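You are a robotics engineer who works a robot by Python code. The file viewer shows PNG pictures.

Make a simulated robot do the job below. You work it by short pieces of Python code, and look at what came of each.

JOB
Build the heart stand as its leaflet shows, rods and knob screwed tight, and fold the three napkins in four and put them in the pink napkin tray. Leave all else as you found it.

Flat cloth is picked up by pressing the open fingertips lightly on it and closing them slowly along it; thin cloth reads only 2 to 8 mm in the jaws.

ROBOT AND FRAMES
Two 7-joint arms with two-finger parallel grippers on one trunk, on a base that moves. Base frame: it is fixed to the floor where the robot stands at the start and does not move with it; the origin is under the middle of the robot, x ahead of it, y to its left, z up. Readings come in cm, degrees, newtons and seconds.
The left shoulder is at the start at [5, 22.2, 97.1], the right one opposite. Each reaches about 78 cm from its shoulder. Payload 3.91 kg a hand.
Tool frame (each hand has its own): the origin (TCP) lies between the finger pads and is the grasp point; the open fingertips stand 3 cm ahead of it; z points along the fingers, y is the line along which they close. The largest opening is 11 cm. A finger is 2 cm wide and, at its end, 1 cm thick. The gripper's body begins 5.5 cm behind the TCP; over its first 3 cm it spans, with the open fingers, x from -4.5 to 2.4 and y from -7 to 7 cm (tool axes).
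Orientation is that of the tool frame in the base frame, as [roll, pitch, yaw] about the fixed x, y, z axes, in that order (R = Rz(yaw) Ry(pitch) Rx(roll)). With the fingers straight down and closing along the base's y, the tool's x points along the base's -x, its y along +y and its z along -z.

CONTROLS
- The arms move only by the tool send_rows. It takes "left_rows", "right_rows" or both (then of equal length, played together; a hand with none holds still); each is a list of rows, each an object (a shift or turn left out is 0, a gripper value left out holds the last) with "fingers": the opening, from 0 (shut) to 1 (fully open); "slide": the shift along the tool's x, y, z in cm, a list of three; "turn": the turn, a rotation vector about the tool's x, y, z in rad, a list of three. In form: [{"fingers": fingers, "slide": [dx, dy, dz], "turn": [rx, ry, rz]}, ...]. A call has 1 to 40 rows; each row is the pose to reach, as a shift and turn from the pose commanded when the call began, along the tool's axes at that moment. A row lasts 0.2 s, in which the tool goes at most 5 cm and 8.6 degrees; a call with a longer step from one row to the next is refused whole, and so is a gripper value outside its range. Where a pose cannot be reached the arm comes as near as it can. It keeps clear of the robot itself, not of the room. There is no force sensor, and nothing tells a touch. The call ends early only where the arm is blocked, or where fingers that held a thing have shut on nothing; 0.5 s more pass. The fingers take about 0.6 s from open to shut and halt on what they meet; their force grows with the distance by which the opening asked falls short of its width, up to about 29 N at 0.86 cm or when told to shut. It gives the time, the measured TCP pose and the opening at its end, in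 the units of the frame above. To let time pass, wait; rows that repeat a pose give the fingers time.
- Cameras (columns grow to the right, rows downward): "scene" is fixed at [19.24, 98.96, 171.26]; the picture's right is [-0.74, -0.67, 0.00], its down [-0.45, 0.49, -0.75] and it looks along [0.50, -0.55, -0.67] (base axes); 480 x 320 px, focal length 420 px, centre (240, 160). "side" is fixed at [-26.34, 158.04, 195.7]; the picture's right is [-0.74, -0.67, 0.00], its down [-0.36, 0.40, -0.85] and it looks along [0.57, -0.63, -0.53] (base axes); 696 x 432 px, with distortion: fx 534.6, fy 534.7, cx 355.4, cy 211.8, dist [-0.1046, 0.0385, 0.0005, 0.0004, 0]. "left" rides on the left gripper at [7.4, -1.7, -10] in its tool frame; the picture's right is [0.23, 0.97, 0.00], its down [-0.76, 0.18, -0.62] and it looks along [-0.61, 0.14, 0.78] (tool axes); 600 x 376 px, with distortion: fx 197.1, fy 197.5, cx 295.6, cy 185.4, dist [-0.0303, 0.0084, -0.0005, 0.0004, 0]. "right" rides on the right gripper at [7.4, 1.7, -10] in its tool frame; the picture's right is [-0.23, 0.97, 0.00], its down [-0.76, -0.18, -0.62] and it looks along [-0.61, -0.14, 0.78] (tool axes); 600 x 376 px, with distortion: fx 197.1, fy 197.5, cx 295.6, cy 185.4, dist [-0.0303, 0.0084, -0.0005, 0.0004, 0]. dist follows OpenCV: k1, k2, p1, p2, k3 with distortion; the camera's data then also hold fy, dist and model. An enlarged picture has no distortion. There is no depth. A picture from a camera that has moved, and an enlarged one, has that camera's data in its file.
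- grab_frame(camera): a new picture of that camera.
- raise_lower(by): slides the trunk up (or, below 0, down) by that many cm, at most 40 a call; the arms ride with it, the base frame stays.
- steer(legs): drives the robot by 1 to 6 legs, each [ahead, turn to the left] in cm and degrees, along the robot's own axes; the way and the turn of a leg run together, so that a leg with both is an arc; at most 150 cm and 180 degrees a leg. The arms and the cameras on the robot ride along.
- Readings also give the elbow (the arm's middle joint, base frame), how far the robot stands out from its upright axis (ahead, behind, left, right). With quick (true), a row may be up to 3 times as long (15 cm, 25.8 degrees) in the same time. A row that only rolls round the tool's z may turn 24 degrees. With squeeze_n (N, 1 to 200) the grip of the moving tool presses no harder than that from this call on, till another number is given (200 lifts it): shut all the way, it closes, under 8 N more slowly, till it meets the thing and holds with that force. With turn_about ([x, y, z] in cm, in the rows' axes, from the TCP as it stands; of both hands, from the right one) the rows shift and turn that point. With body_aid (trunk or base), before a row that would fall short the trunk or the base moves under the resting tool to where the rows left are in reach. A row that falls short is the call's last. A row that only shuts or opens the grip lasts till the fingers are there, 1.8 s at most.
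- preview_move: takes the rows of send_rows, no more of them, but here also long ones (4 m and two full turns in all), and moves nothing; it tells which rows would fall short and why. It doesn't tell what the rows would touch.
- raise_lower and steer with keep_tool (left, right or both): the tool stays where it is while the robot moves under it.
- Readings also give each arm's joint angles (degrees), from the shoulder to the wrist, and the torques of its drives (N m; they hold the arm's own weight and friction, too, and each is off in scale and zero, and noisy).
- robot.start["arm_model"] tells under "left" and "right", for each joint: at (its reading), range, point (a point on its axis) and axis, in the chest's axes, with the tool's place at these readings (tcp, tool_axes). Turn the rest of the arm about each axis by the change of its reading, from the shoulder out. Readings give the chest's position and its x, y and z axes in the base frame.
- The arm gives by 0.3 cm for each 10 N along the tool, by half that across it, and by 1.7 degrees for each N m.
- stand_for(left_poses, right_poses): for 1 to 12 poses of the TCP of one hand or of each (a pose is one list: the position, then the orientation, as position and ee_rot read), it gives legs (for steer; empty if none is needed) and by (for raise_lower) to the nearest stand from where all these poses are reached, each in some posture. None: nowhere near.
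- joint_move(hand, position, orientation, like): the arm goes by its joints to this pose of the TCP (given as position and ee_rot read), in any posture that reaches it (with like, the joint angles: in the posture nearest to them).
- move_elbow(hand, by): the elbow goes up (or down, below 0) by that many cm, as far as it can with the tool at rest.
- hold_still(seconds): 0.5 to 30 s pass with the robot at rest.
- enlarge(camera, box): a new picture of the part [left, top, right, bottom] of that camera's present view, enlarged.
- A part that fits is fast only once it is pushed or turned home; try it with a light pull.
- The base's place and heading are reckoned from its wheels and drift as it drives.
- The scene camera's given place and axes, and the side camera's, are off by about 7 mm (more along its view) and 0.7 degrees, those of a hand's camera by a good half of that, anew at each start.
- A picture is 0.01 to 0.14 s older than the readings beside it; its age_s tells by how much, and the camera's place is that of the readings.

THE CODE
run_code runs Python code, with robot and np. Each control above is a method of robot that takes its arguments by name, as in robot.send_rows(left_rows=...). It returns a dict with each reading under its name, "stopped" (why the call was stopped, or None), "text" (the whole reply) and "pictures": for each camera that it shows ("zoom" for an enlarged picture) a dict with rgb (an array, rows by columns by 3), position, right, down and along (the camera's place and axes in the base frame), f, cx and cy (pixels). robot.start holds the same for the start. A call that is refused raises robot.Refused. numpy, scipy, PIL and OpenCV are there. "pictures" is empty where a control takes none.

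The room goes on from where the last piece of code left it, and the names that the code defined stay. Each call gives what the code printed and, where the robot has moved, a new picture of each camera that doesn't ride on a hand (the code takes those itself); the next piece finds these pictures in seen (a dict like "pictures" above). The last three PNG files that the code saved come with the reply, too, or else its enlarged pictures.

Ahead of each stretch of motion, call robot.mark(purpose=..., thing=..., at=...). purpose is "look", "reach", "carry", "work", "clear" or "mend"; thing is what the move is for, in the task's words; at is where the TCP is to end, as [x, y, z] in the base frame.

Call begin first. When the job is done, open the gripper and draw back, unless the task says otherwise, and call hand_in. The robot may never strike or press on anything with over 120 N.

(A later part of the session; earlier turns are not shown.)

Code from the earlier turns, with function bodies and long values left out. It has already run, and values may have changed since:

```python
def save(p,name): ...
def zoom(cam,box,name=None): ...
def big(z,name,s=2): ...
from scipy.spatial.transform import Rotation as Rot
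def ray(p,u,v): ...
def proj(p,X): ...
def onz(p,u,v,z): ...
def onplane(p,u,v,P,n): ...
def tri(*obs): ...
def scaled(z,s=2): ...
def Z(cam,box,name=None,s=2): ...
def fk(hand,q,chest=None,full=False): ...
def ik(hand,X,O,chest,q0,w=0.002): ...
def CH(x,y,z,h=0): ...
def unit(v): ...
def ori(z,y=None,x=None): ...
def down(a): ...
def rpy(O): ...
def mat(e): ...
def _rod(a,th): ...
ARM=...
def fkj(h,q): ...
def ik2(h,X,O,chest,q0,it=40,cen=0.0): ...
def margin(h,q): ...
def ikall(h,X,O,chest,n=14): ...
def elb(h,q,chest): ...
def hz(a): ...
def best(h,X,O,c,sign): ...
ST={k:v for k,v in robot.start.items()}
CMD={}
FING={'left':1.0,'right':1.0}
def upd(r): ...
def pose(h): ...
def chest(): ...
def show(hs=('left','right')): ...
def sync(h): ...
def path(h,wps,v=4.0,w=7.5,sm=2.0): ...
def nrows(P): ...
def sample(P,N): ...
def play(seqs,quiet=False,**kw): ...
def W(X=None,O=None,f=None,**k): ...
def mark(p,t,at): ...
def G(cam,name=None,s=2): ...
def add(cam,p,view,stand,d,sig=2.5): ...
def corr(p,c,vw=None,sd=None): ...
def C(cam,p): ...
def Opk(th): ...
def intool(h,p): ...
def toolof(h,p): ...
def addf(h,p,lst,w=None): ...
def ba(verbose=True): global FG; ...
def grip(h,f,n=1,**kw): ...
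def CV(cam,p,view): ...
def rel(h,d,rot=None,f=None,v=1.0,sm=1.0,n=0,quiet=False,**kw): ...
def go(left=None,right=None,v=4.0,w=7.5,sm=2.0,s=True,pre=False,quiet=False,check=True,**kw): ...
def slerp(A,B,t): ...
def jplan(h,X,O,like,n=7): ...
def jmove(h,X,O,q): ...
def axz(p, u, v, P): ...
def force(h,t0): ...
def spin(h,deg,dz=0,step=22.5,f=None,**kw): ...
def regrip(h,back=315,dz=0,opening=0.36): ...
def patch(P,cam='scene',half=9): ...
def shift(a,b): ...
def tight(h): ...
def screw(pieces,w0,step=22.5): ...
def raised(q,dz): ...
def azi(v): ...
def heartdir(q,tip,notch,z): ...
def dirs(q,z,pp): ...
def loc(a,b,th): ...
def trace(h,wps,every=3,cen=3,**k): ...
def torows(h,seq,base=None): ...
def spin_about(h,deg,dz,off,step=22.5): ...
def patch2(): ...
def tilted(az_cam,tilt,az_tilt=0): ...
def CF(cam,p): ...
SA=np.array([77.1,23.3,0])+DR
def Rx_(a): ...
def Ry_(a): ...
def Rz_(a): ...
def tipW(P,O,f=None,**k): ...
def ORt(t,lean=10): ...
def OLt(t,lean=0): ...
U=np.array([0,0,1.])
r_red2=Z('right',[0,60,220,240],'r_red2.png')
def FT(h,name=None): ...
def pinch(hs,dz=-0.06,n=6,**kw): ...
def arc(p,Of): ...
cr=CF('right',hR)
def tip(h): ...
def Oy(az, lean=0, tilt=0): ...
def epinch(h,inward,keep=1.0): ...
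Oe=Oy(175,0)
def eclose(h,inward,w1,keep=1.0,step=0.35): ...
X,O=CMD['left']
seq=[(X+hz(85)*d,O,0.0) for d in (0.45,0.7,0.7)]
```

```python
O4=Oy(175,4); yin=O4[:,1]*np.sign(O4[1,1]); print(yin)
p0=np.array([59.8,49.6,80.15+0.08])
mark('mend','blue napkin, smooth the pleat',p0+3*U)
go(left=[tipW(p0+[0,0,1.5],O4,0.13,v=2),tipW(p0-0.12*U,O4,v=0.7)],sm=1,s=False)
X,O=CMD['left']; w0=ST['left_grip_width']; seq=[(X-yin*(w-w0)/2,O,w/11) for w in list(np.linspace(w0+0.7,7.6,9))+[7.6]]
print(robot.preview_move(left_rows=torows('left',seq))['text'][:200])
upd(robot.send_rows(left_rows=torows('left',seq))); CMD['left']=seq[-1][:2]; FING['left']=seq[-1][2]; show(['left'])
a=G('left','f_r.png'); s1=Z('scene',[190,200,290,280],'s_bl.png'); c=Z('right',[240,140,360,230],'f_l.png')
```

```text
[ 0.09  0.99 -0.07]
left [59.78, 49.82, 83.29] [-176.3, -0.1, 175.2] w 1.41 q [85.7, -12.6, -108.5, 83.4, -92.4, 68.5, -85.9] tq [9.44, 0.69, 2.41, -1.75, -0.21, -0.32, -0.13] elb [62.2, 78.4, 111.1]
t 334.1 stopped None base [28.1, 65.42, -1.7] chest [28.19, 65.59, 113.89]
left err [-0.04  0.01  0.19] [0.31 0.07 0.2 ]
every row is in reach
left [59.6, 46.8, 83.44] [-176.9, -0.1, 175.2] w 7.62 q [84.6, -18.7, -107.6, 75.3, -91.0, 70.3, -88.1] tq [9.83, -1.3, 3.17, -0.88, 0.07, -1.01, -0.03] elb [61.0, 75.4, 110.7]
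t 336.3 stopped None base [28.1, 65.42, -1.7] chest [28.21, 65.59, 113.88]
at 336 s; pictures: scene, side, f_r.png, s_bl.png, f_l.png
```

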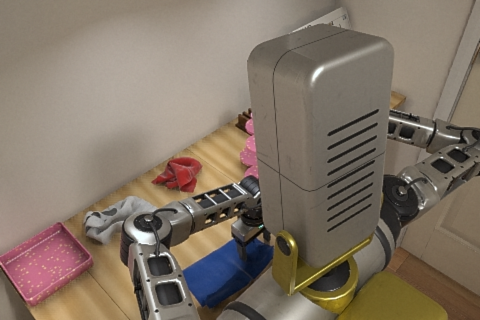

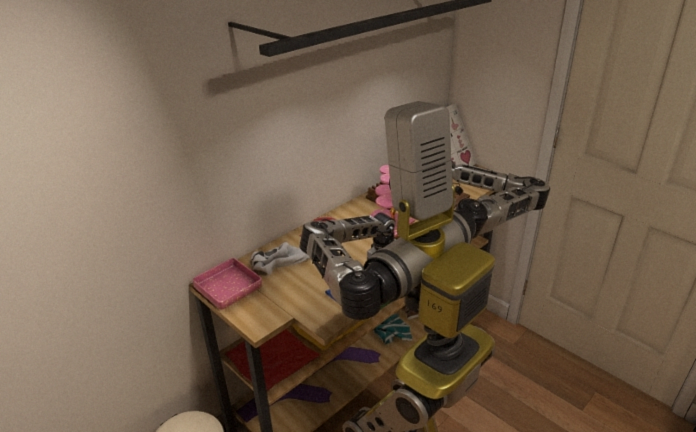

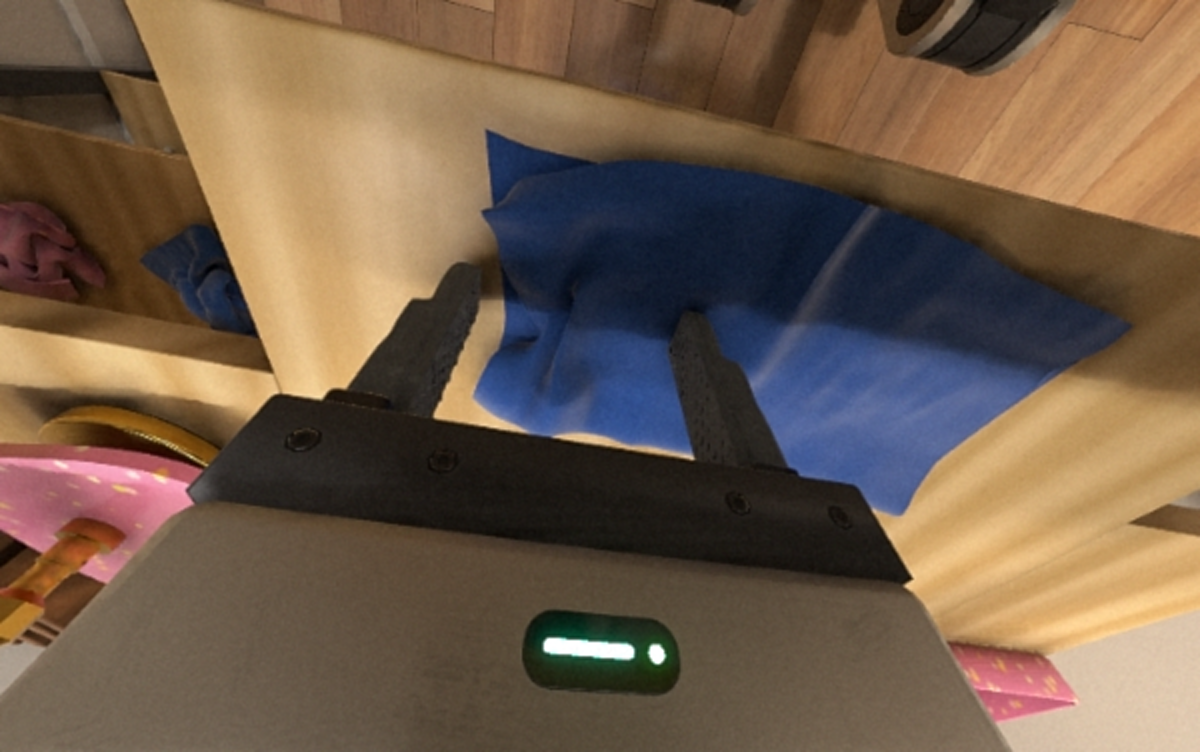

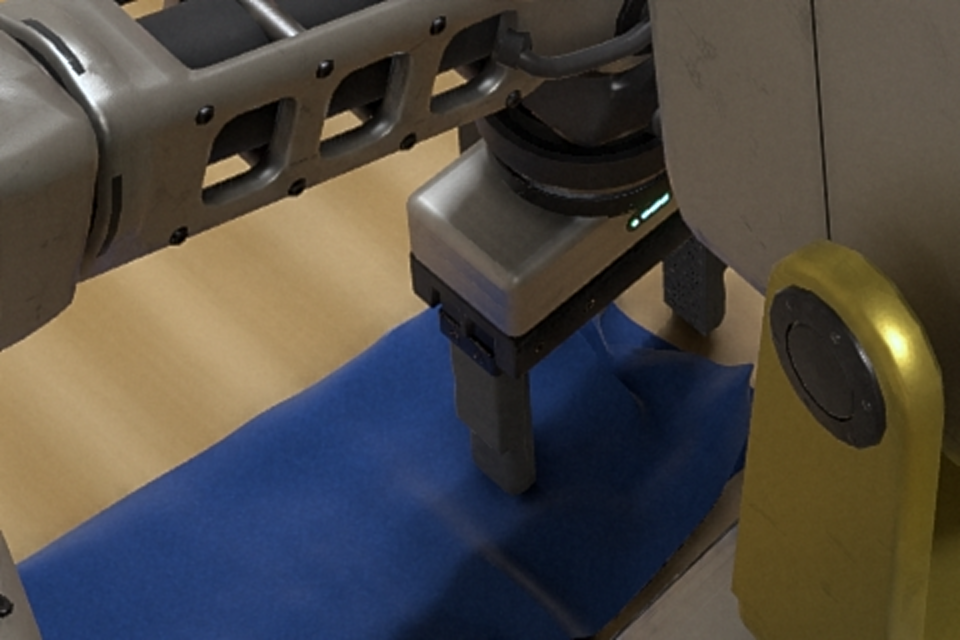

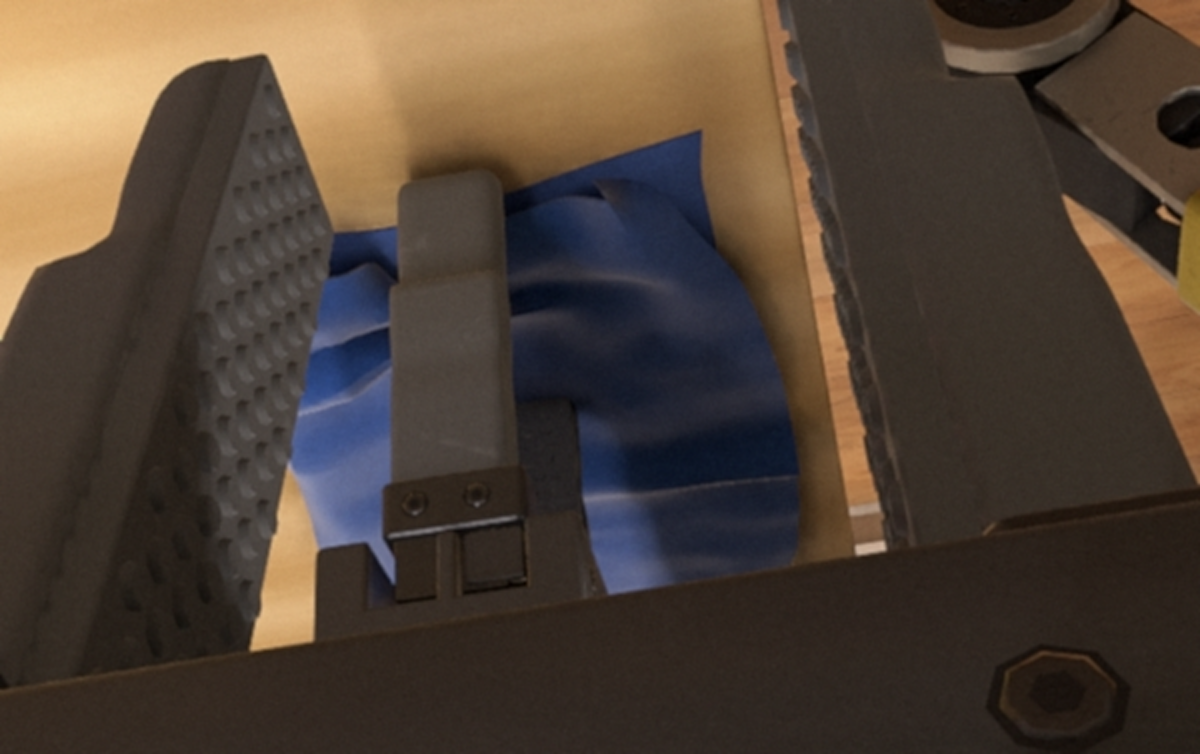

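```python
def Ot(tilt,lean,yaw=0): # closing along x, camera to the right; tilt>0 fingers forward; lean>0 hand leans left
    return Rz_(yaw)@Ry_(-tilt)@Rx_(-lean)@down(270)
tests={'right':[('pinch',[61,61,80.2],Rz_(-90)@Ot(0,0)),('lift',[66,63,93],Rz_(-70)@Ot(0,0)),('mid',[80,72,94],Rz_(-35)@Ot(15,-5)),('tray0',[100,80.3,91],Ot(40,-8,-2)),('tray1',[91.5,80.3,82],Ot(48,-8,-2)),('U0',[62,50,103],Ot(0,0)),('U1',[72,50,91],Ot(0,0)),('U2',[63,50,81],Ot(10,5)),('red',[87,44,80.5],Ot(20,10))],
'left':[('pinch',[72,61,80.2],Rz_(-90)@Ot(0,28)),('lift',[76,66.5,93],Rz_(-70)@Ot(0,28)),('mid',[86,80.5,94],Rz_(-35)@Ot(15,24)),('tray0',[100,90.5,91],Ot(40,22,-2)),('tray1',[91.5,90.5,82],Ot(48,22,-2)),('U0',[62,72,103],Ot(0,0)),('U1',[72,72,91],Ot(0,0)),('U2',[63,72,81],Ot(10,5)),('white',[90,72,80.5],Ot(20,0))]}
q0={'left':[95,5,-115,90,-85,62,-60],'right':[90,25,-110,100,85,-85,40]}
def evalstand(x,y,hd,z=114,verbose=False):
    out=[]
    for h in tests:
        for n,P,O in tests[h]:
            q,e=ik2(h,np.array(P)-3*O[:,2],O,CH(x,y,z,hd),q0[h],it=50,cen=3)
            rg=ARM[h]['rg']; m=np.minimum(q-rg[:,0],rg[:,1]-q)
            if verbose: print(h,n,q.round(),round(e,2),elb(h,q,CH(x,y,z,hd)).round())
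            if e>0.1 or m.min()<4: out.append(f'{h[0]}.{n}:{e:.1f}/J{m.argmin()+1}')
    return out
for c in [(28.2,65.5,-1.7,114),(33,65.5,-1.7,114),(35,65.5,-1.7,114),(33,65.8,5,114),(35,65.8,5,114),(33,66,10,114),(35,66,10,114),(35,66,10,110),(33,72,0,114),(33,76,0,114),(35,72,5,114)]:
    print(c,evalstand(*c))
```

```text
(28.2, 65.5, -1.7, 114) ['r.tray0:15.6/J2', 'r.tray1:1.9/J2']
(33, 65.5, -1.7, 114) ['r.tray0:16.2/J2']
(35, 65.5, -1.7, 114) ['r.tray0:4.9/J2']
(33, 65.8, 5, 114) ['r.U2:0.0/J4']
(35, 65.8, 5, 114) ['r.U0:0.0/J4', 'r.U2:0.0/J4']
(33, 66, 10, 114) ['r.U0:0.0/J4', 'r.U2:0.0/J4', 'l.pinch:0.6/J2']
(35, 66, 10, 114) ['r.U0:0.1/J4', 'r.U2:2.2/J4']
(35, 66, 10, 110) ['r.U2:5.0/J4']
(33, 72, 0, 114) ['l.pinch:0.0/J2']
(33, 76, 0, 114) ['l.pinch:10.4/J2']
(35, 72, 5, 114) ['r.U0:0.0/J4', 'r.U2:1.7/J4', 'l.pinch:2.0/J2']
at 336 s; pictures: none, as the robot has not moved
```

```python
print(evalstand(34,65.8,5,114,True))
cl=CF('left',a)
for n,(u,v) in {'bot_r':(486,128),'topc':(483,212),'cr':(473,397),'cl':(903,514),'top_l':(1131,325),'tm':(850,195)}.items(): print(n,onz(cl,u,v,80.35).round(2))
cr=CF('right',c); print(tri((cl,483,212),(cr,597,181)))
a2=Z('left',[215,50,335,160],'f_l.png')
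```

```text
right pinch [  81.   28. -109.  129.   69.  -78.  109.] 0.0 [ 69.  34. 109.]
right lift [101.  27. -98. 123.  96. -82.  80.] 0.0 [ 69.  35. 119.]
right mid [ 101.    6. -101.   89.   86.  -84.   32.] 0.0 [ 70.  45. 119.]
right tray0 [  87.  -13. -101.   39.   61.  -56.  -21.] 0.0 [ 69.  55. 112.]
right tray1 [  79.   -7. -111.   67.   33.  -62.   13.] 0.0 [ 69.  52. 107.]
right U0 [120.  58. -93. 139. 117. -93.  -4.] 0.0 [ 58.  21. 123.]
right U1 [ 101.   53. -104.  123.   92.  -82.  -16.] 0.0 [ 62.  23. 117.]
right U2 [  86.   48. -119.  142.   54.  -81.   15.] 0.0 [ 64.  25. 112.]
right red [  88.   46. -113.   99.   60.  -67.  -19.] 0.0 [ 65.  26. 113.]
left pinch [  79.  -11. -105.   50.  -67.   89. -126.] 0.0 [ 66.  83. 108.]
left lift [  95.    5. -102.   63.  -54.   91. -109.] 0.0 [ 67.  91. 116.]
left mid [  94.   33.  -99.   71.  -59.   73. -100.] 0.0 [ 62. 105. 116.]
left tray0 [ 86.  38. -99.  64. -71.  36. -89.] 0.0 [ 60. 107. 112.]
left tray1 [  81.   51. -113.   88. -116.    9.  -48.] 0.0 [ 55. 112. 110.]
left U0 [124.  23. -99. 122. -60.  79.  -2.] 0.0 [ 59. 100. 130.]
left U1 [ 106.   19. -110.  106.  -78.   72.  -13.] 0.0 [ 64.  98. 121.]
left U2 [  93.   21. -119.  129. -119.   65.   21.] 0.0 [ 65. 100. 114.]
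left white [  88.    8. -113.   71. -104.   58.  -23.] 0.0 [ 66.  93. 112.]
['r.U2:0.0/J4']
bot_r [53.98 42.95 80.35]
topc [56.48 42.83 80.35]
cr [65.16 42.22 80.35]
cl [69.66 67.19 80.35]
top_l [56.44 67.34 80.35]
tm [53.94 54.47 80.35]
Traceback (most recent call last):
  File "code133", line 4, in <module>
    cr=CF('right',c); print(tri((cl,483,212),(cr,597,181)))
  File "code100", line 3, in CF
    q=C(cam,p)
  File "code18", line 55, in C
    def C(cam,p): return corr(p,CAL[cam])
                         ~~~~^^^^^^^^^^^^
  File "code18", line 7, in corr
    A=np.c_[p['right'],p['down'],p['along']]; o=np.array(p['position'],float)
            ~^^^^^^^^^
TypeError: tuple indices must be integers or slices, not str
at 336 s; pictures: none, as the robot has not moved
```

```python
def mk(x0,y0):
    return {'right':[('pinch',[x0+0.7,y0,80.2],Rz_(-90)@Ot(0,0)),('lift',[x0+5,y0+2,93],Rz_(-70)@Ot(0,0)),('mid',[80,73,94],Rz_(-35)@Ot(15,-5)),('tray0',[100,80.3,91],Ot(40,-8,-2)),('tray1',[91.5,80.3,82],Ot(48,-8,-2)),('U0',[x0+1,y0-11,103],Ot(0,0)),('U1',[x0+12,y0-11,91],Ot(0,0)),('U2',[x0+3,y0-11,81],Ot(5,5)),('red',[87,44,80.5],Ot(25,10))],
'left':[('pinch',[x0+12,y0,80.2],Rz_(-90)@Ot(0,28)),('lift',[x0+15,y0+5.5,93],Rz_(-70)@Ot(0,28)),('mid',[86,81.5,94],Rz_(-35)@Ot(15,24)),('tray0',[100,90.5,91],Ot(40,22,-2)),('tray1',[91.5,90.5,82],Ot(48,22,-2)),('U0',[x0+1,y0+11,103],Ot(0,0)),('U1',[x0+12,y0+11,91],Ot(0,0)),('U2',[x0+3,y0+11,81],Ot(5,5)),('white',[90,72,80.5],Ot(20,0))]}
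def standclear(h,q,ch):
    X,O,P=fk(h,q,ch,True); pts=[(P[3]*(1-t)+P[5]*t,6 if t==0 else 4.5) for t in np.linspace(0,1,8)]+[(X+O@[9,0,-10],2.5),(X+O@[-1,6,-7],3.5),(X+O@[-1,-6,-7],3.5)]
    best=99
    for p,r in pts:
        d=np.linalg.norm(p[:2]-SA[:2])
        for z,R_ in((84,10.5),(95.5,8.8),(104.5,7),(109,1.5)): best=min(best,np.hypot(max(d-R_,0),p[2]-z)-r)
    return best
def evalstand(x,y,hd,z,x0,y0,verbose=False):
    out=[]; T=mk(x0,y0); cl_=[]
    for h in T:
        for n,P,O in T[h]:
            ch=CH(x,y,z,hd); q,e=ik2(h,np.array(P)-3*O[:,2],O,ch,q0[h],it=50,cen=3)
            rg=ARM[h]['rg']; m=np.minimum(q-rg[:,0],rg[:,1]-q); cl_.append((round(standclear(h,q,ch),1),n))
            if verbose: print(h,n,q.round(),round(e,2),elb(h,q,ch).round(),cl_[-1])
            if e>0.1 or m.min()<5: out.append(f'{h[0]}.{n}:{e:.1f}/J{m.argmin()+1}')
    return out,sorted(cl_)[:2]
for c_ in [(34,65.8,5,114,61,62),(34,65.8,5,114,62,66),(34,65.8,5,118,62,66),(33,66,8,118,62,66),(33,72,2,114,60,66),(32,74,2,114,60,66),(32,74,2,117,60,66),(31,76,2,114,59,67),(31,76,0,116,59,67),(33,76,-2,116,59,67)]:
    print(c_,evalstand(*c_))
```

```text
(34, 65.8, 5, 114, 61, 62) ([], [(np.float64(2.3), 'red'), (np.float64(2.7), 'pinch')])
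(34, 65.8, 5, 114, 62, 66) ([], [(np.float64(2.3), 'red'), (np.float64(2.9), 'U2')])
(34, 65.8, 5, 118, 62, 66) ([], [(np.float64(3.5), 'red'), (np.float64(4.2), 'U2')])
(33, 66, 8, 118, 62, 66) ([], [(np.float64(3.7), 'red'), (np.float64(4.4), 'U2')])
(33, 72, 2, 114, 60, 66) ([], [(np.float64(5.0), 'red'), (np.float64(6.5), 'U2')])
(32, 74, 2, 114, 60, 66) ([], [(np.float64(5.0), 'red'), (np.float64(7.9), 'pinch')])
(32, 74, 2, 117, 60, 66) (['l.pinch:0.0/J2'], [(np.float64(5.0), 'red'), (np.float64(8.6), 'pinch')])
(31, 76, 2, 114, 59, 67) (['l.pinch:0.0/J2'], [(np.float64(5.0), 'red'), (np.float64(9.5), 'pinch')])
(31, 76, 0, 116, 59, 67) ([], [(np.float64(5.0), 'red'), (np.float64(10.3), 'pinch')])
(33, 76, -2, 116, 59, 67) ([], [(np.float64(5.0), 'red'), (np.float64(9.4), 'pinch')])
at 336 s; pictures: none, as the robot has not moved
```

```python
mark('reach','blue napkin, open corners (from a stand that also reaches the tray)',[58,66,92])
go(left=[tipW([59.6,47,83.5],O4,v=2.5),tipW([57,52,88],down(210),0.3),tipW([54,55.7,90],down(263),0.22)],right=[W(n=5),tipW([52.5,33.5,90],Ot(0,5,-7),0.22)],s=False)
r=upd(robot.steer(legs=[[-20,0],[13,38],[13,-34.3]])); sync('left'); sync('right'); show()
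hL=G('left','h_l.png'); hR=G('right','h_r.png')
```

```text
left [54.01, 55.64, 92.87] [179.9, 0.0, -96.6] w 2.4 q [99.2, -4.7, -100.3, 107.6, -84.3, 76.8, 15.9] tq [10.62, 1.11, 4.72, -2.19, -0.01, -0.03, -0.11] elb [63.0, 82.3, 118.2]
right [52.67, 33.69, 92.96] [179.9, -4.7, -96.9] w 2.37 q [102.1, 89.1, -107.6, 144.0, 83.4, -90.7, -29.9] tq [3.1, -1.48, 4.27, 0.87, 0.06, -0.07, -0.05] elb [34.1, 13.4, 113.8]
t 340.3 stopped None base [28.1, 65.42, -1.7] chest [28.24, 65.56, 113.87]
left err [ 0.01 -0.06 -0.13] [0.01 0.1  0.4 ]
right err [ 0.14 -0.07 -0.03] [0.31 0.06 0.09]
left [58.43, 66.61, 92.9] [179.9, 0.1, -92.0] w 2.4 q [99.2, -4.7, -100.2, 107.6, -84.2, 76.9, 15.9] tq [10.99, 2.05, 4.42, -1.9, -0.09, -0.08, -0.04] elb [65.2, 93.9, 118.3]
right [58.94, 44.66, 92.93] [179.8, -4.7, -92.2] w 2.37 q [101.9, 88.9, -107.6, 143.9, 83.4, -90.7, -29.7] tq [2.82, -3.32, 4.64, 0.69, -0.05, -0.15, -0.04] elb [42.2, 22.9, 113.8]
t 345.4 stopped None base [32.04, 74.83, 2.7] chest [32.0, 74.4, 113.87]
at 345 s; pictures: scene, side, h_l.png, h_r.png
```

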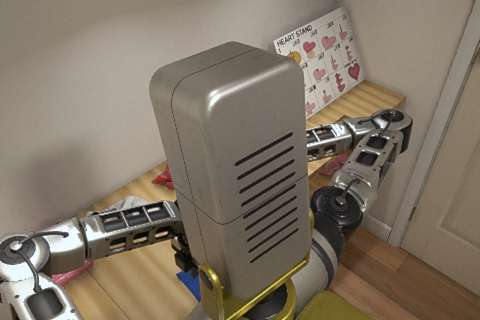

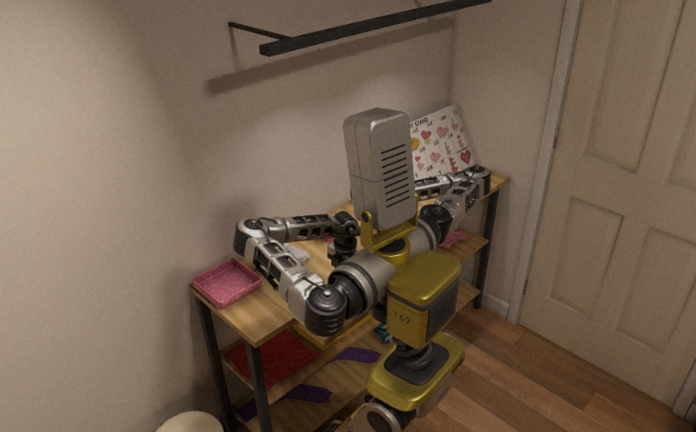

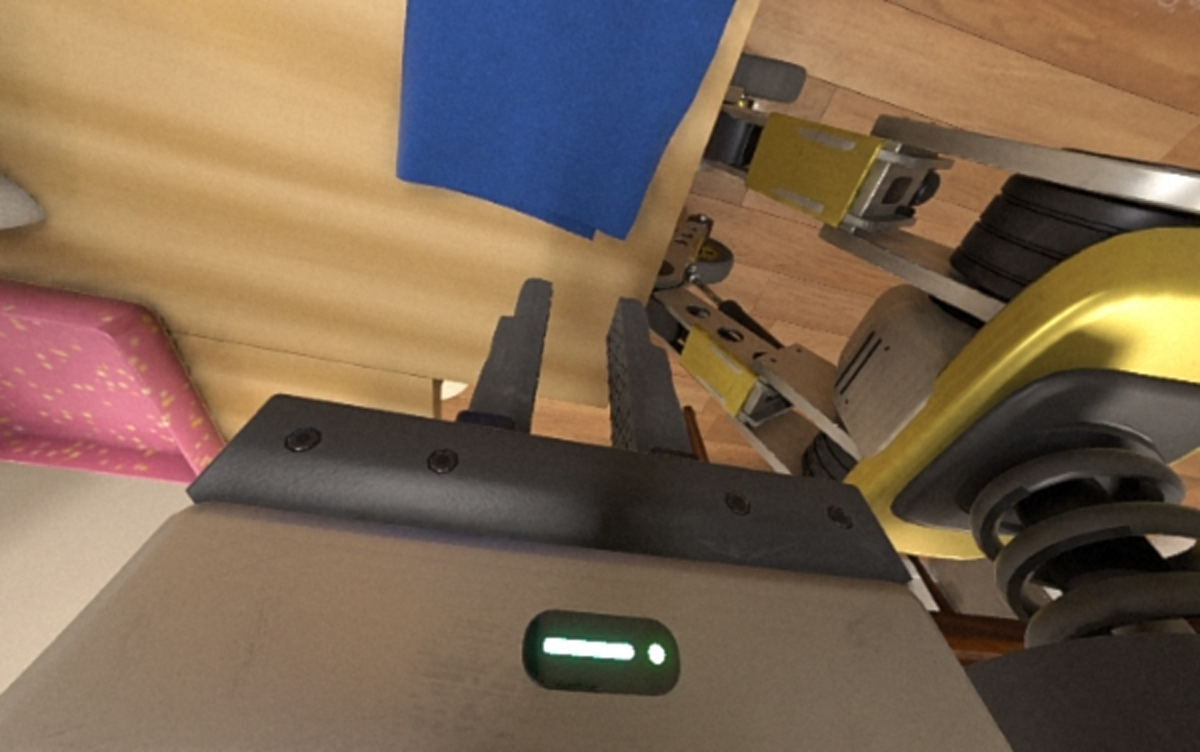

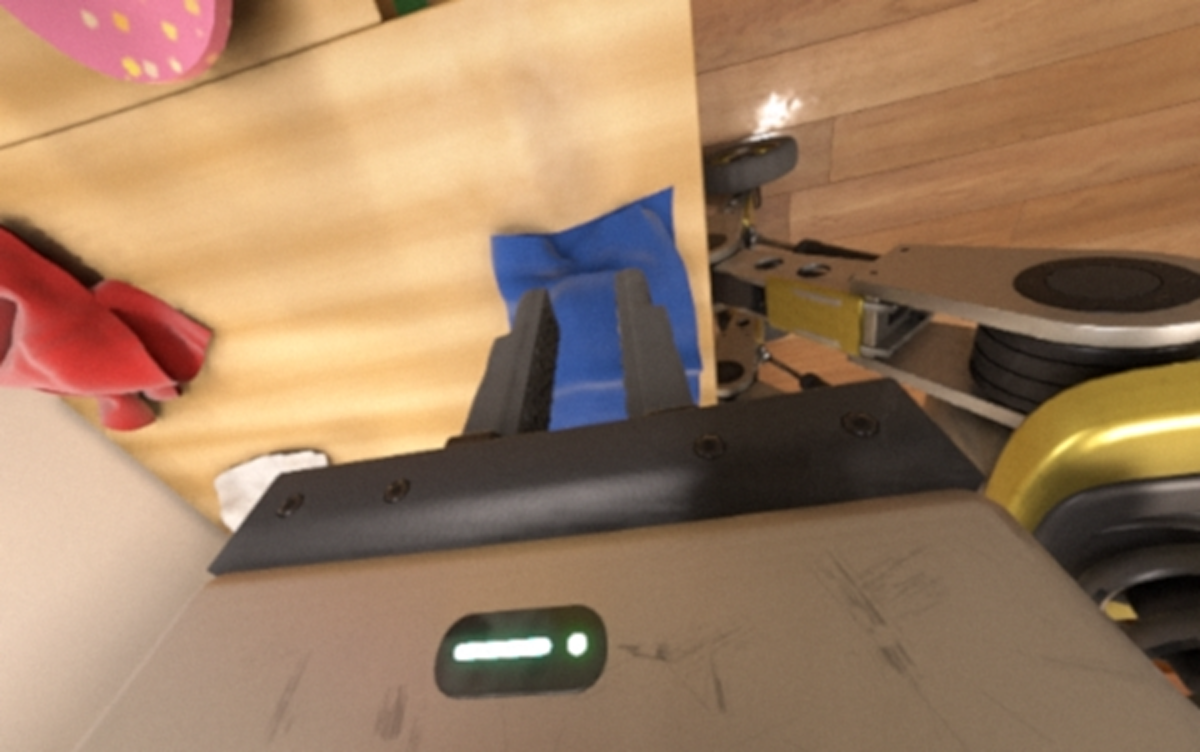

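```python
cl=CF('left',hL); cr=CF('right',hR)
for n,(u,v) in {'top_l':(626,240),'bot_l':(594,240),'cl':(397,177),'tabcorner':(607,407),'tab_in':(433,378)}.items(): print('L',n,onz(cl,u,v,80.3 if 'tab' not in n else 80.15).round(2))
for n,(u,v) in {'bot_r':(672,187),'cr':(492,238),'red1':(213,332),'inner':(381,22),'fe1':(690,0),'fe2':(716,400)}.items(): print('R',n,onz(cr,u,v,80.3 if n in('bot_r','cr','red1') else 80.15).round(2))
print('before red1',onz(CF('right',r_red2),898,423,80.3))
b=Z('right',[235,80,365,190],'f_r.png'); a=Z('left',[190,40,370,150],'f_l.png')
```

```text
L top_l [55.8  66.86 80.3 ]
L bot_l [57.66 67.24 80.3 ]
L cl [68.8  65.91 80.3 ]
L tabcorner [53.76 80.66 80.15]
L tab_in [67.58 80.28 80.15]
R bot_r [53.94 43.06 80.3 ]
R cr [64.6  43.11 80.3 ]
R red1 [86.28 43.95 80.3 ]
R inner [65.81 32.58 80.15]
R fe1 [51.96 35.6  80.15]
R fe2 [52.91 58.68 80.15]
before red1 [86.44 43.44 80.3 ]
at 345 s; pictures: f_r.png, f_l.png
```

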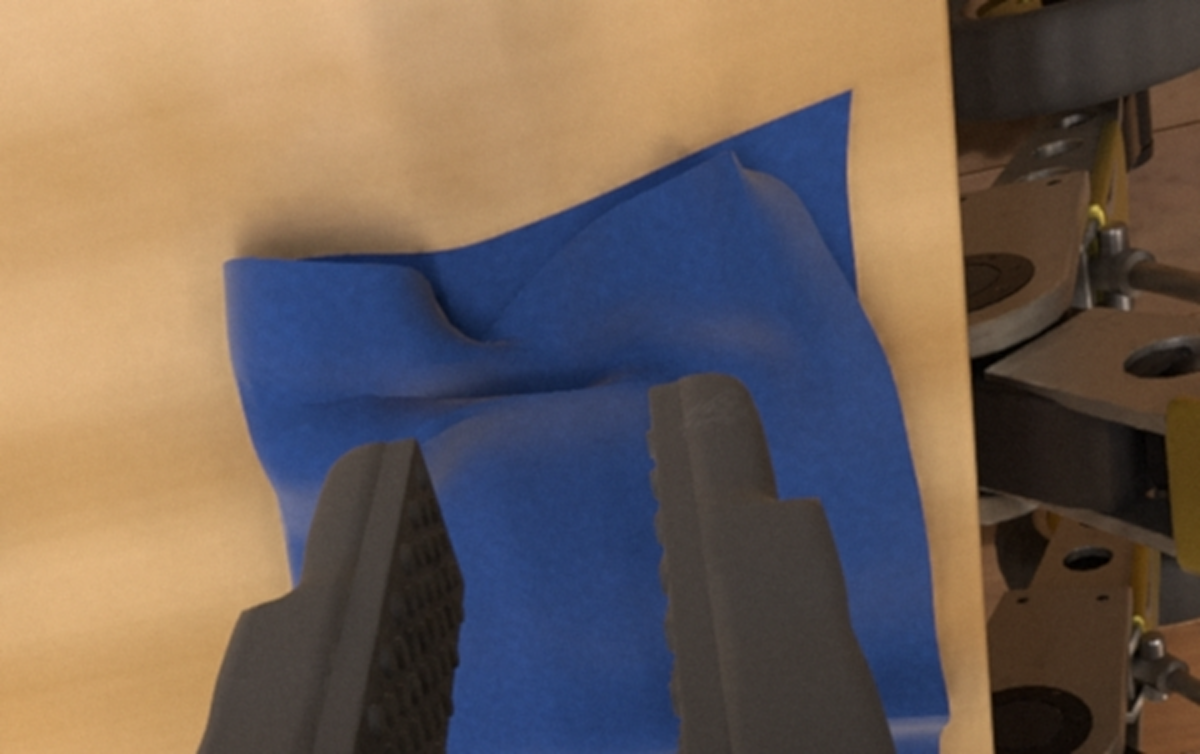

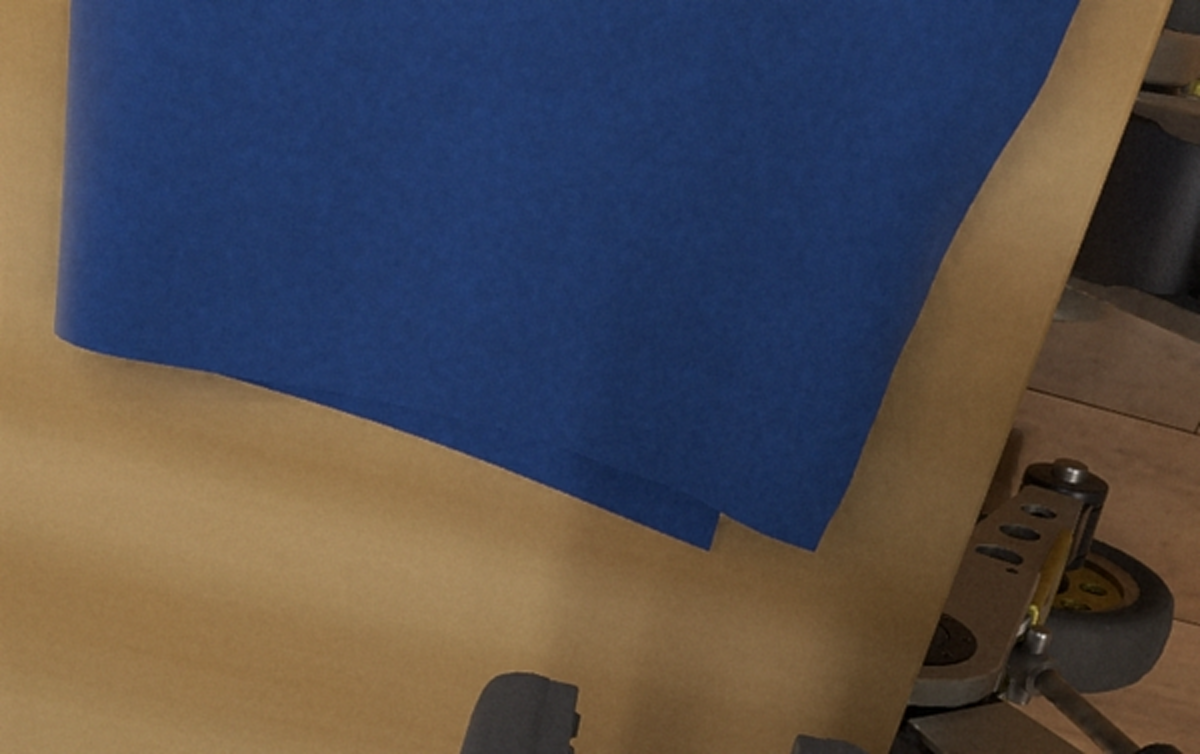

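```python
cb=CF('right',b); ca=CF('left',a)
Oo=Rot.from_euler('xyz',[-176.9,-0.1,175.2],degrees=True).as_matrix(); o1=np.array([59.6,46.8,83.44])+Oo@[7.4,-1.7,-10]+[-0.1,0.2,0]; d1=unit(np.array([56.38,43.03,80.35])-o1)
o2,d2=ray(cb,731,151)
t=np.linalg.lstsq(np.c_[d1,-d2],o2-o1,rcond=None)[0]; print(o1+t[0]*d1,o2+t[1]*d2)
for n,(u,v) in {'c':(731,151),'o1':(800,195),'o2':(855,290),'o3':(900,420),'s1':(640,190),'s2':(560,250),'s3':(490,340)}.items(): print(n,onz(cb,u,v,80.6).round(2))
for n,(u,v) in {'c':(816,551),'o':(890,370),'s':(580,455),'bot':(710,550)}.items(): print(n,onz(ca,u,v,80.5).round(2))
```

```text
[56.04 43.3  81.39] [55.92 43.21 81.37]
c [55.89 43.37 80.6 ]
o1 [54.92 44.32 80.6 ]
o2 [54.27 46.1  80.6 ]
o3 [53.83 48.62 80.6 ]
s1 [57.45 43.58 80.6 ]
s2 [58.97 44.17 80.6 ]
s3 [60.57 45.34 80.6 ]
c [55.88 66.86 80.5 ]
o [55.45 63.68 80.5 ]
s [60.25 66.05 80.5 ]
bot [57.74 67.22 80.5 ]
at 345 s; pictures: none, as the robot has not moved
```

```python
pl=np.array([57.3,65.4,80.15]); pr=np.array([56.25,44.9,80.15]); OLp=down(262); ORp=down(283)
mark('mend','blue napkin, take both open corners to lay the half fold anew',pl+3*U)
go(left=[tipW(pl+2.5*U,OLp,v=3),tipW(pl+0.8*U,OLp,v=1.5),tipW(pl-0.1*U,OLp,v=0.5)],right=[tipW(pr+2.5*U,ORp,v=3),tipW(pr+0.8*U,ORp,v=1.5),tipW(pr-0.15*U,ORp,v=0.5)],sm=1)
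a0=FT('left'); b0=FT('right','s_bl.png')
def shut(hs,ws=(1.85,1.3,0.0),**kw):
    r=upd(robot.send_rows(**{h+'_rows':torows(h,[(CMD[h][0],CMD[h][1],w/11) for w in ws]) for h in hs},**kw))
    for h in hs: FING[h]=0
    print({h:ST[h+'_grip_width'] for h in hs},ST['time_s'],r['stopped'])
shut(['left','right'])
a=FT('left','f_l.png'); b=FT('right','f_r.png')
```

```text
Traceback (most recent call last):
  File "code138", line 3, in <module>
    go(left=[tipW(pl+2.5*U,OLp,v=3),tipW(pl+0.8*U,OLp,v=1.5),tipW(pl-0.1*U,OLp,v=0.5)],right=[tipW(pr+2.5*U,ORp,v=3),tipW(pr+0.8*U,ORp,v=1.5),tipW(pr-0.15*U,ORp,v=0.5)],sm=1)
    ~~^^^^^^^^^^^^^^^^^^^^^^^^^^^^^^^^^^^^^^^^^^^^^^^^^^^^^^^^^^^^^^^^^^^^^^^^^^^^^^^^^^^^^^^^^^^^^^^^^^^^^^^^^^^^^^^^^^^^^^^^^^^^^^^^^^^^^^^^^^^^^^^^^^^^^^^^^^^^^^^^^^^^^^^^
  File "code32", line 15, in go
    if not ok: raise RuntimeError('preview: '+r['text'])
               ^^^^^^^^^^^^^^^^^^^^^^^^^^^^^^^^^^^^^^^^^
RuntimeError: preview: right hand would fall short: row 2, 3 (row 2: joint 4 at its end (1 is at the shoulder); short by 2.9 cm and 6.0 degrees; another posture of the arm reaches the last pose; with body_aid the robot looks for a place from which the rows are in reach)
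at 345 s; pictures: scene, side
```

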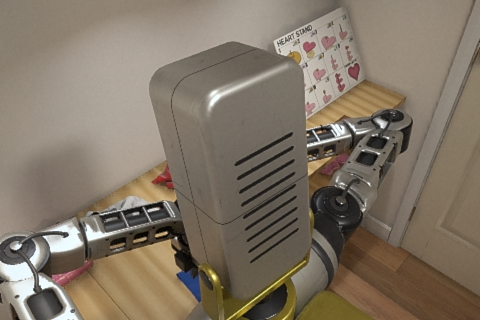

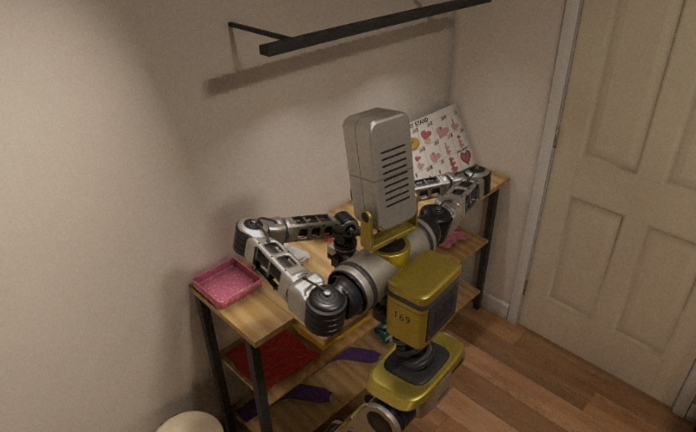

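```python
ORp=Rz_(13)@Ot(0,-3)
wl=[tipW(pl+4*U,OLp,v=2.2),tipW(pl+0.8*U,OLp,v=1.5),tipW(pl-0.1*U,OLp,v=0.5)]
wr=[tipW([58.6,44.2,85],Rz_(6)@Ot(0,-4),v=2.2),tipW(pr+[0.2,0,1.9],ORp,v=2),tipW(pr+0.8*U,ORp,v=1.5),tipW(pr-0.12*U,ORp,v=0.5)]
trace('right',wr,every=1,sm=1)
go(left=wl,right=wr,sm=1)
a0=FT('left'); b0=FT('right','s_bl.png')
def shut(hs,ws=(1.85,1.3,0.0),**kw):
    r=upd(robot.send_rows(**{h+'_rows':torows(h,[(CMD[h][0],CMD[h][1],w/11) for w in ws]) for h in hs},**kw))
    for h in hs: FING[h]=0
    print({h:ST[h+'_grip_width'] for h in hs},ST['time_s'],r['stopped'])
shut(['left','right'])
a=FT('left','f_l.png'); b=FT('right','f_r.png')
```

```text
1 [58.87 44.52 91.91] [ 100.   91. -108.  143.   82.  -88.  -33.] 0.0 [ 41.  23. 114.]
2 [58.74 44.24 89.82] [  96.   93. -110.  142.   80.  -82.  -41.] 0.0 [ 40.  23. 113.]
3 [58.4  44.1  87.85] [  93.   95. -112.  140.   78.  -76.  -47.] 0.0 [ 39.  23. 113.]
4 [57.37 44.43 86.27] [  90.   95. -113.  141.   74.  -73.  -49.] 0.0 [ 39.  23. 113.]
5 [56.49 44.72 84.77] [  86.   94. -115.  142.   69.  -71.  -49.] 0.0 [ 39.  23. 113.]
6 [56.29 44.75 83.75] [  84.   93. -115.  141.   67.  -69.  -49.] 0.0 [ 40.  23. 113.]
7 [56.29 44.75 83.26] [  82.   93. -115.  141.   66.  -68.  -48.] 0.0 [ 40.  23. 113.]
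8 [56.29 44.75 83.03] [  81.   92. -114.  141.   66.  -67.  -48.] 0.0 [ 40.  23. 113.]
left [57.34, 65.4, 83.22] [-180.0, 0.0, -97.8] w 2.4 q [89.3, -10.4, -112.0, 102.4, -95.6, 68.9, 13.4] tq [9.39, 0.26, 3.37, -1.18, -0.08, -0.29, -0.04] elb [65.2, 91.1, 112.8]
right [56.29, 44.78, 83.18] [-179.9, 3.2, -77.1] w 2.37 q [86.4, 92.7, -119.1, 140.7, 66.1, -67.6, -48.2] tq [1.07, -1.32, 2.92, 1.63, 0.06, 0.15, 0.02] elb [39.9, 22.7, 112.9]
t 347.2 stopped None base [32.07, 74.83, 2.7] chest [32.0, 74.42, 113.89]
left err [0.04 0.   0.17] [-0.  -0.   0.2]
right err [0.   0.03 0.15] [ 0.22 -0.05 -0.11]
{'left': 0.78, 'right': 0.18} 353.2 None
at 353 s; pictures: scene, side, s_bl.png, f_l.png, f_r.png
```

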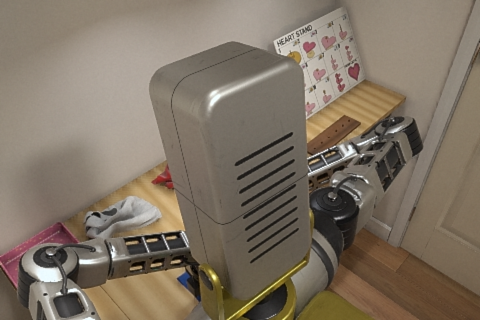

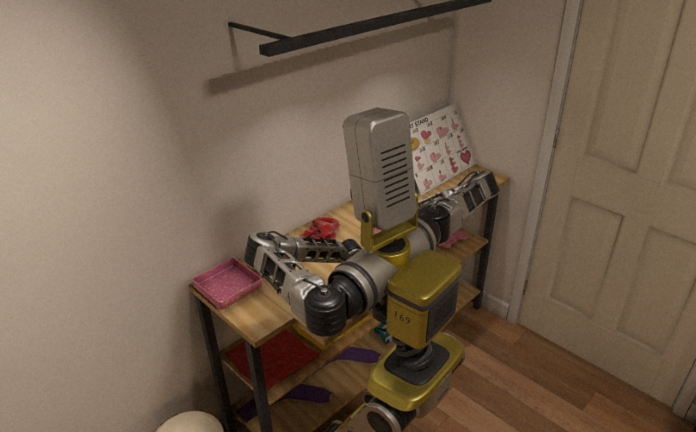

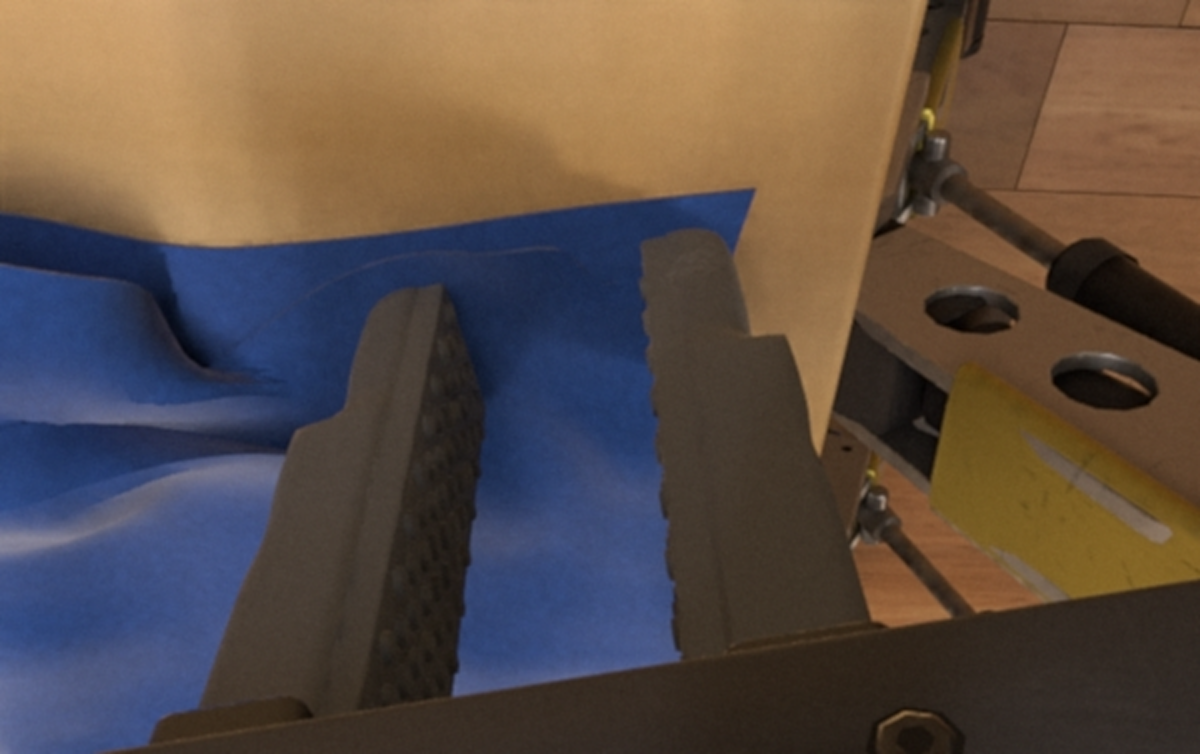

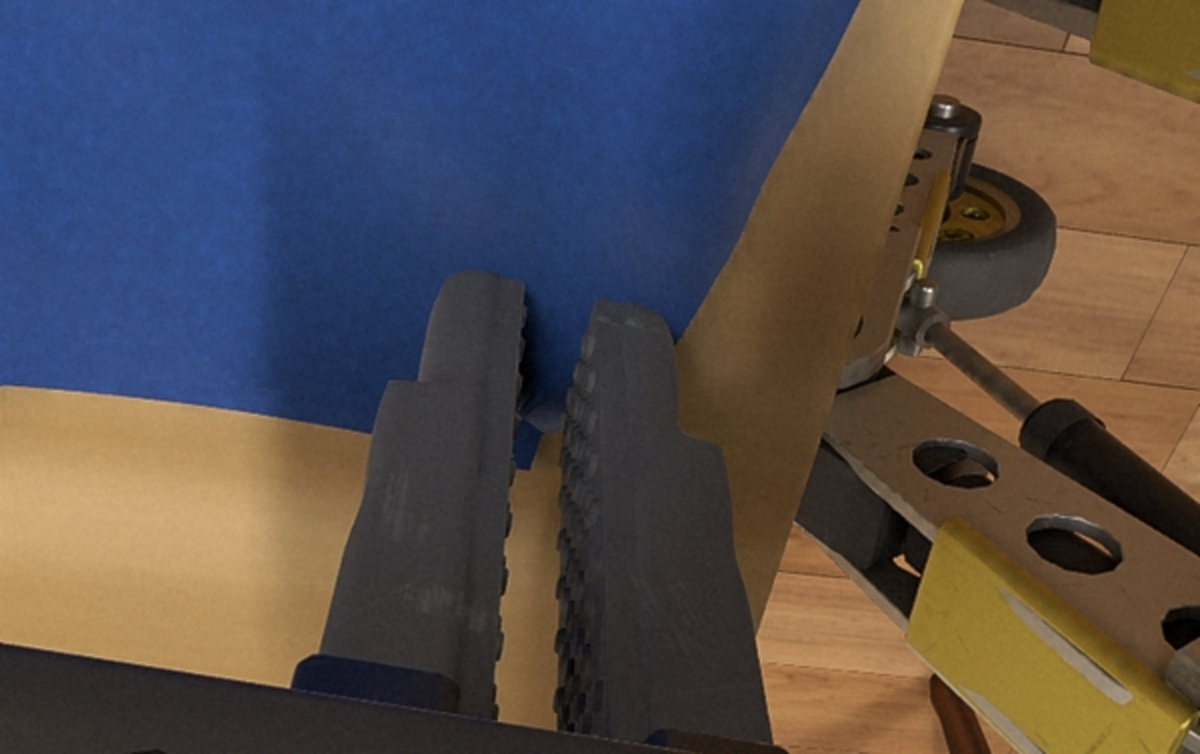

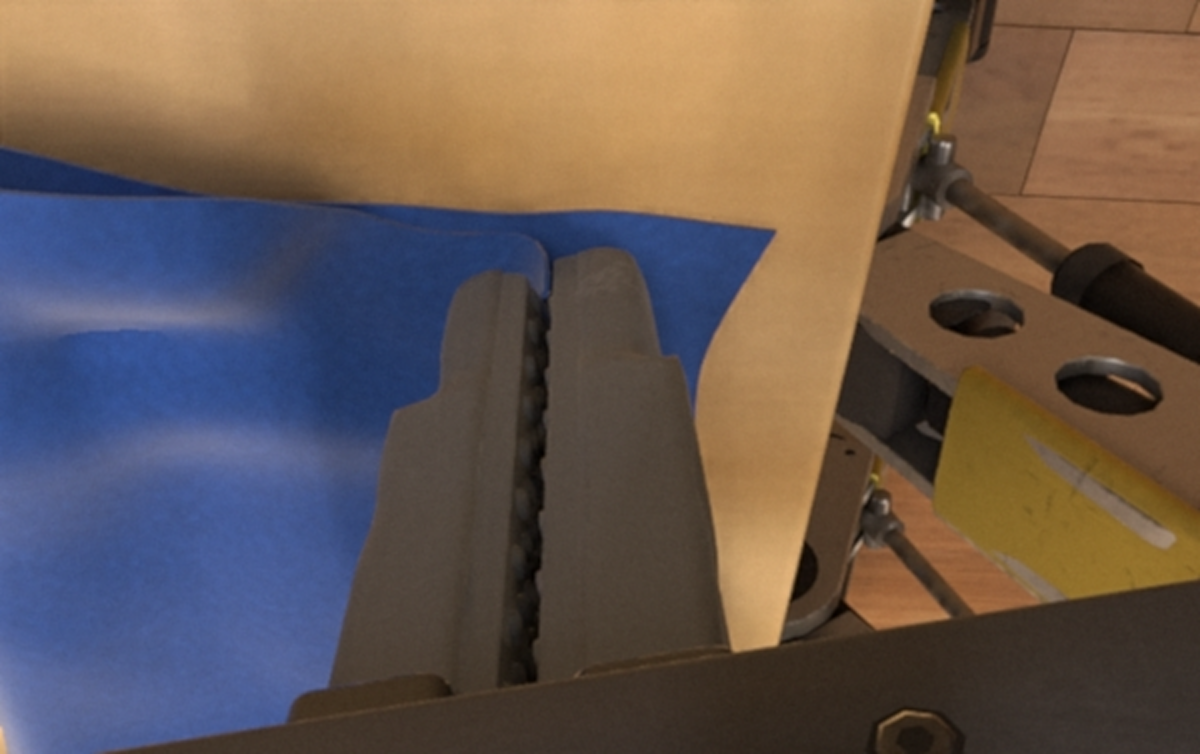

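```python
mark('mend','blue napkin, hang it out straight',[66,68,95])
wl=[tipW([58.2,65.6,82.5],down(263),v=1.5),tipW([62,67,87],down(266),v=2.5),tipW([65.5,68.5,92],down(268),v=2.5)]
wr=[tipW([57.4,44.6,82.5],Rz_(9)@Ot(0,-3),v=1.5),tipW([61.3,45.3,87],Rz_(2)@Ot(0,-2),v=2.5),tipW([64.7,46.5,92],Ot(0,0,-2),v=2.5)]
go(left=wl,right=wr,sm=1.5,s=False)
hL=G('left','h_l.png'); hR=G('right','h_r.png'); d=Z('side',[230,190,390,310],'s_bl.png')
```

```text
left [65.49, 68.45, 95.0] [-179.8, -0.1, -92.2] w 0.15 q [100.4, 1.1, -99.3, 99.4, -81.3, 79.4, 1.5] tq [12.41, 2.38, 4.38, -2.56, 0.0, 0.47, -0.11] elb [65.3, 96.9, 118.9]
right [64.69, 46.56, 95.07] [-179.9, 0.1, -91.9] w 0.15 q [104.8, 79.7, -105.4, 132.7, 91.3, -87.4, -32.5] tq [4.68, -2.89, 5.12, 0.32, -0.15, -0.27, -0.05] elb [46.7, 23.9, 115.2]
t 355.5 stopped None base [32.07, 74.83, 2.7] chest [32.04, 74.4, 113.9]
left err [-0.01 -0.05  0.  ] [-0.11 -0.2  -0.2 ]
right err [-0.01  0.06  0.07] [ 0.1 -0.1  0.1]
at 356 s; pictures: scene, side, h_l.png, h_r.png, s_bl.png
```

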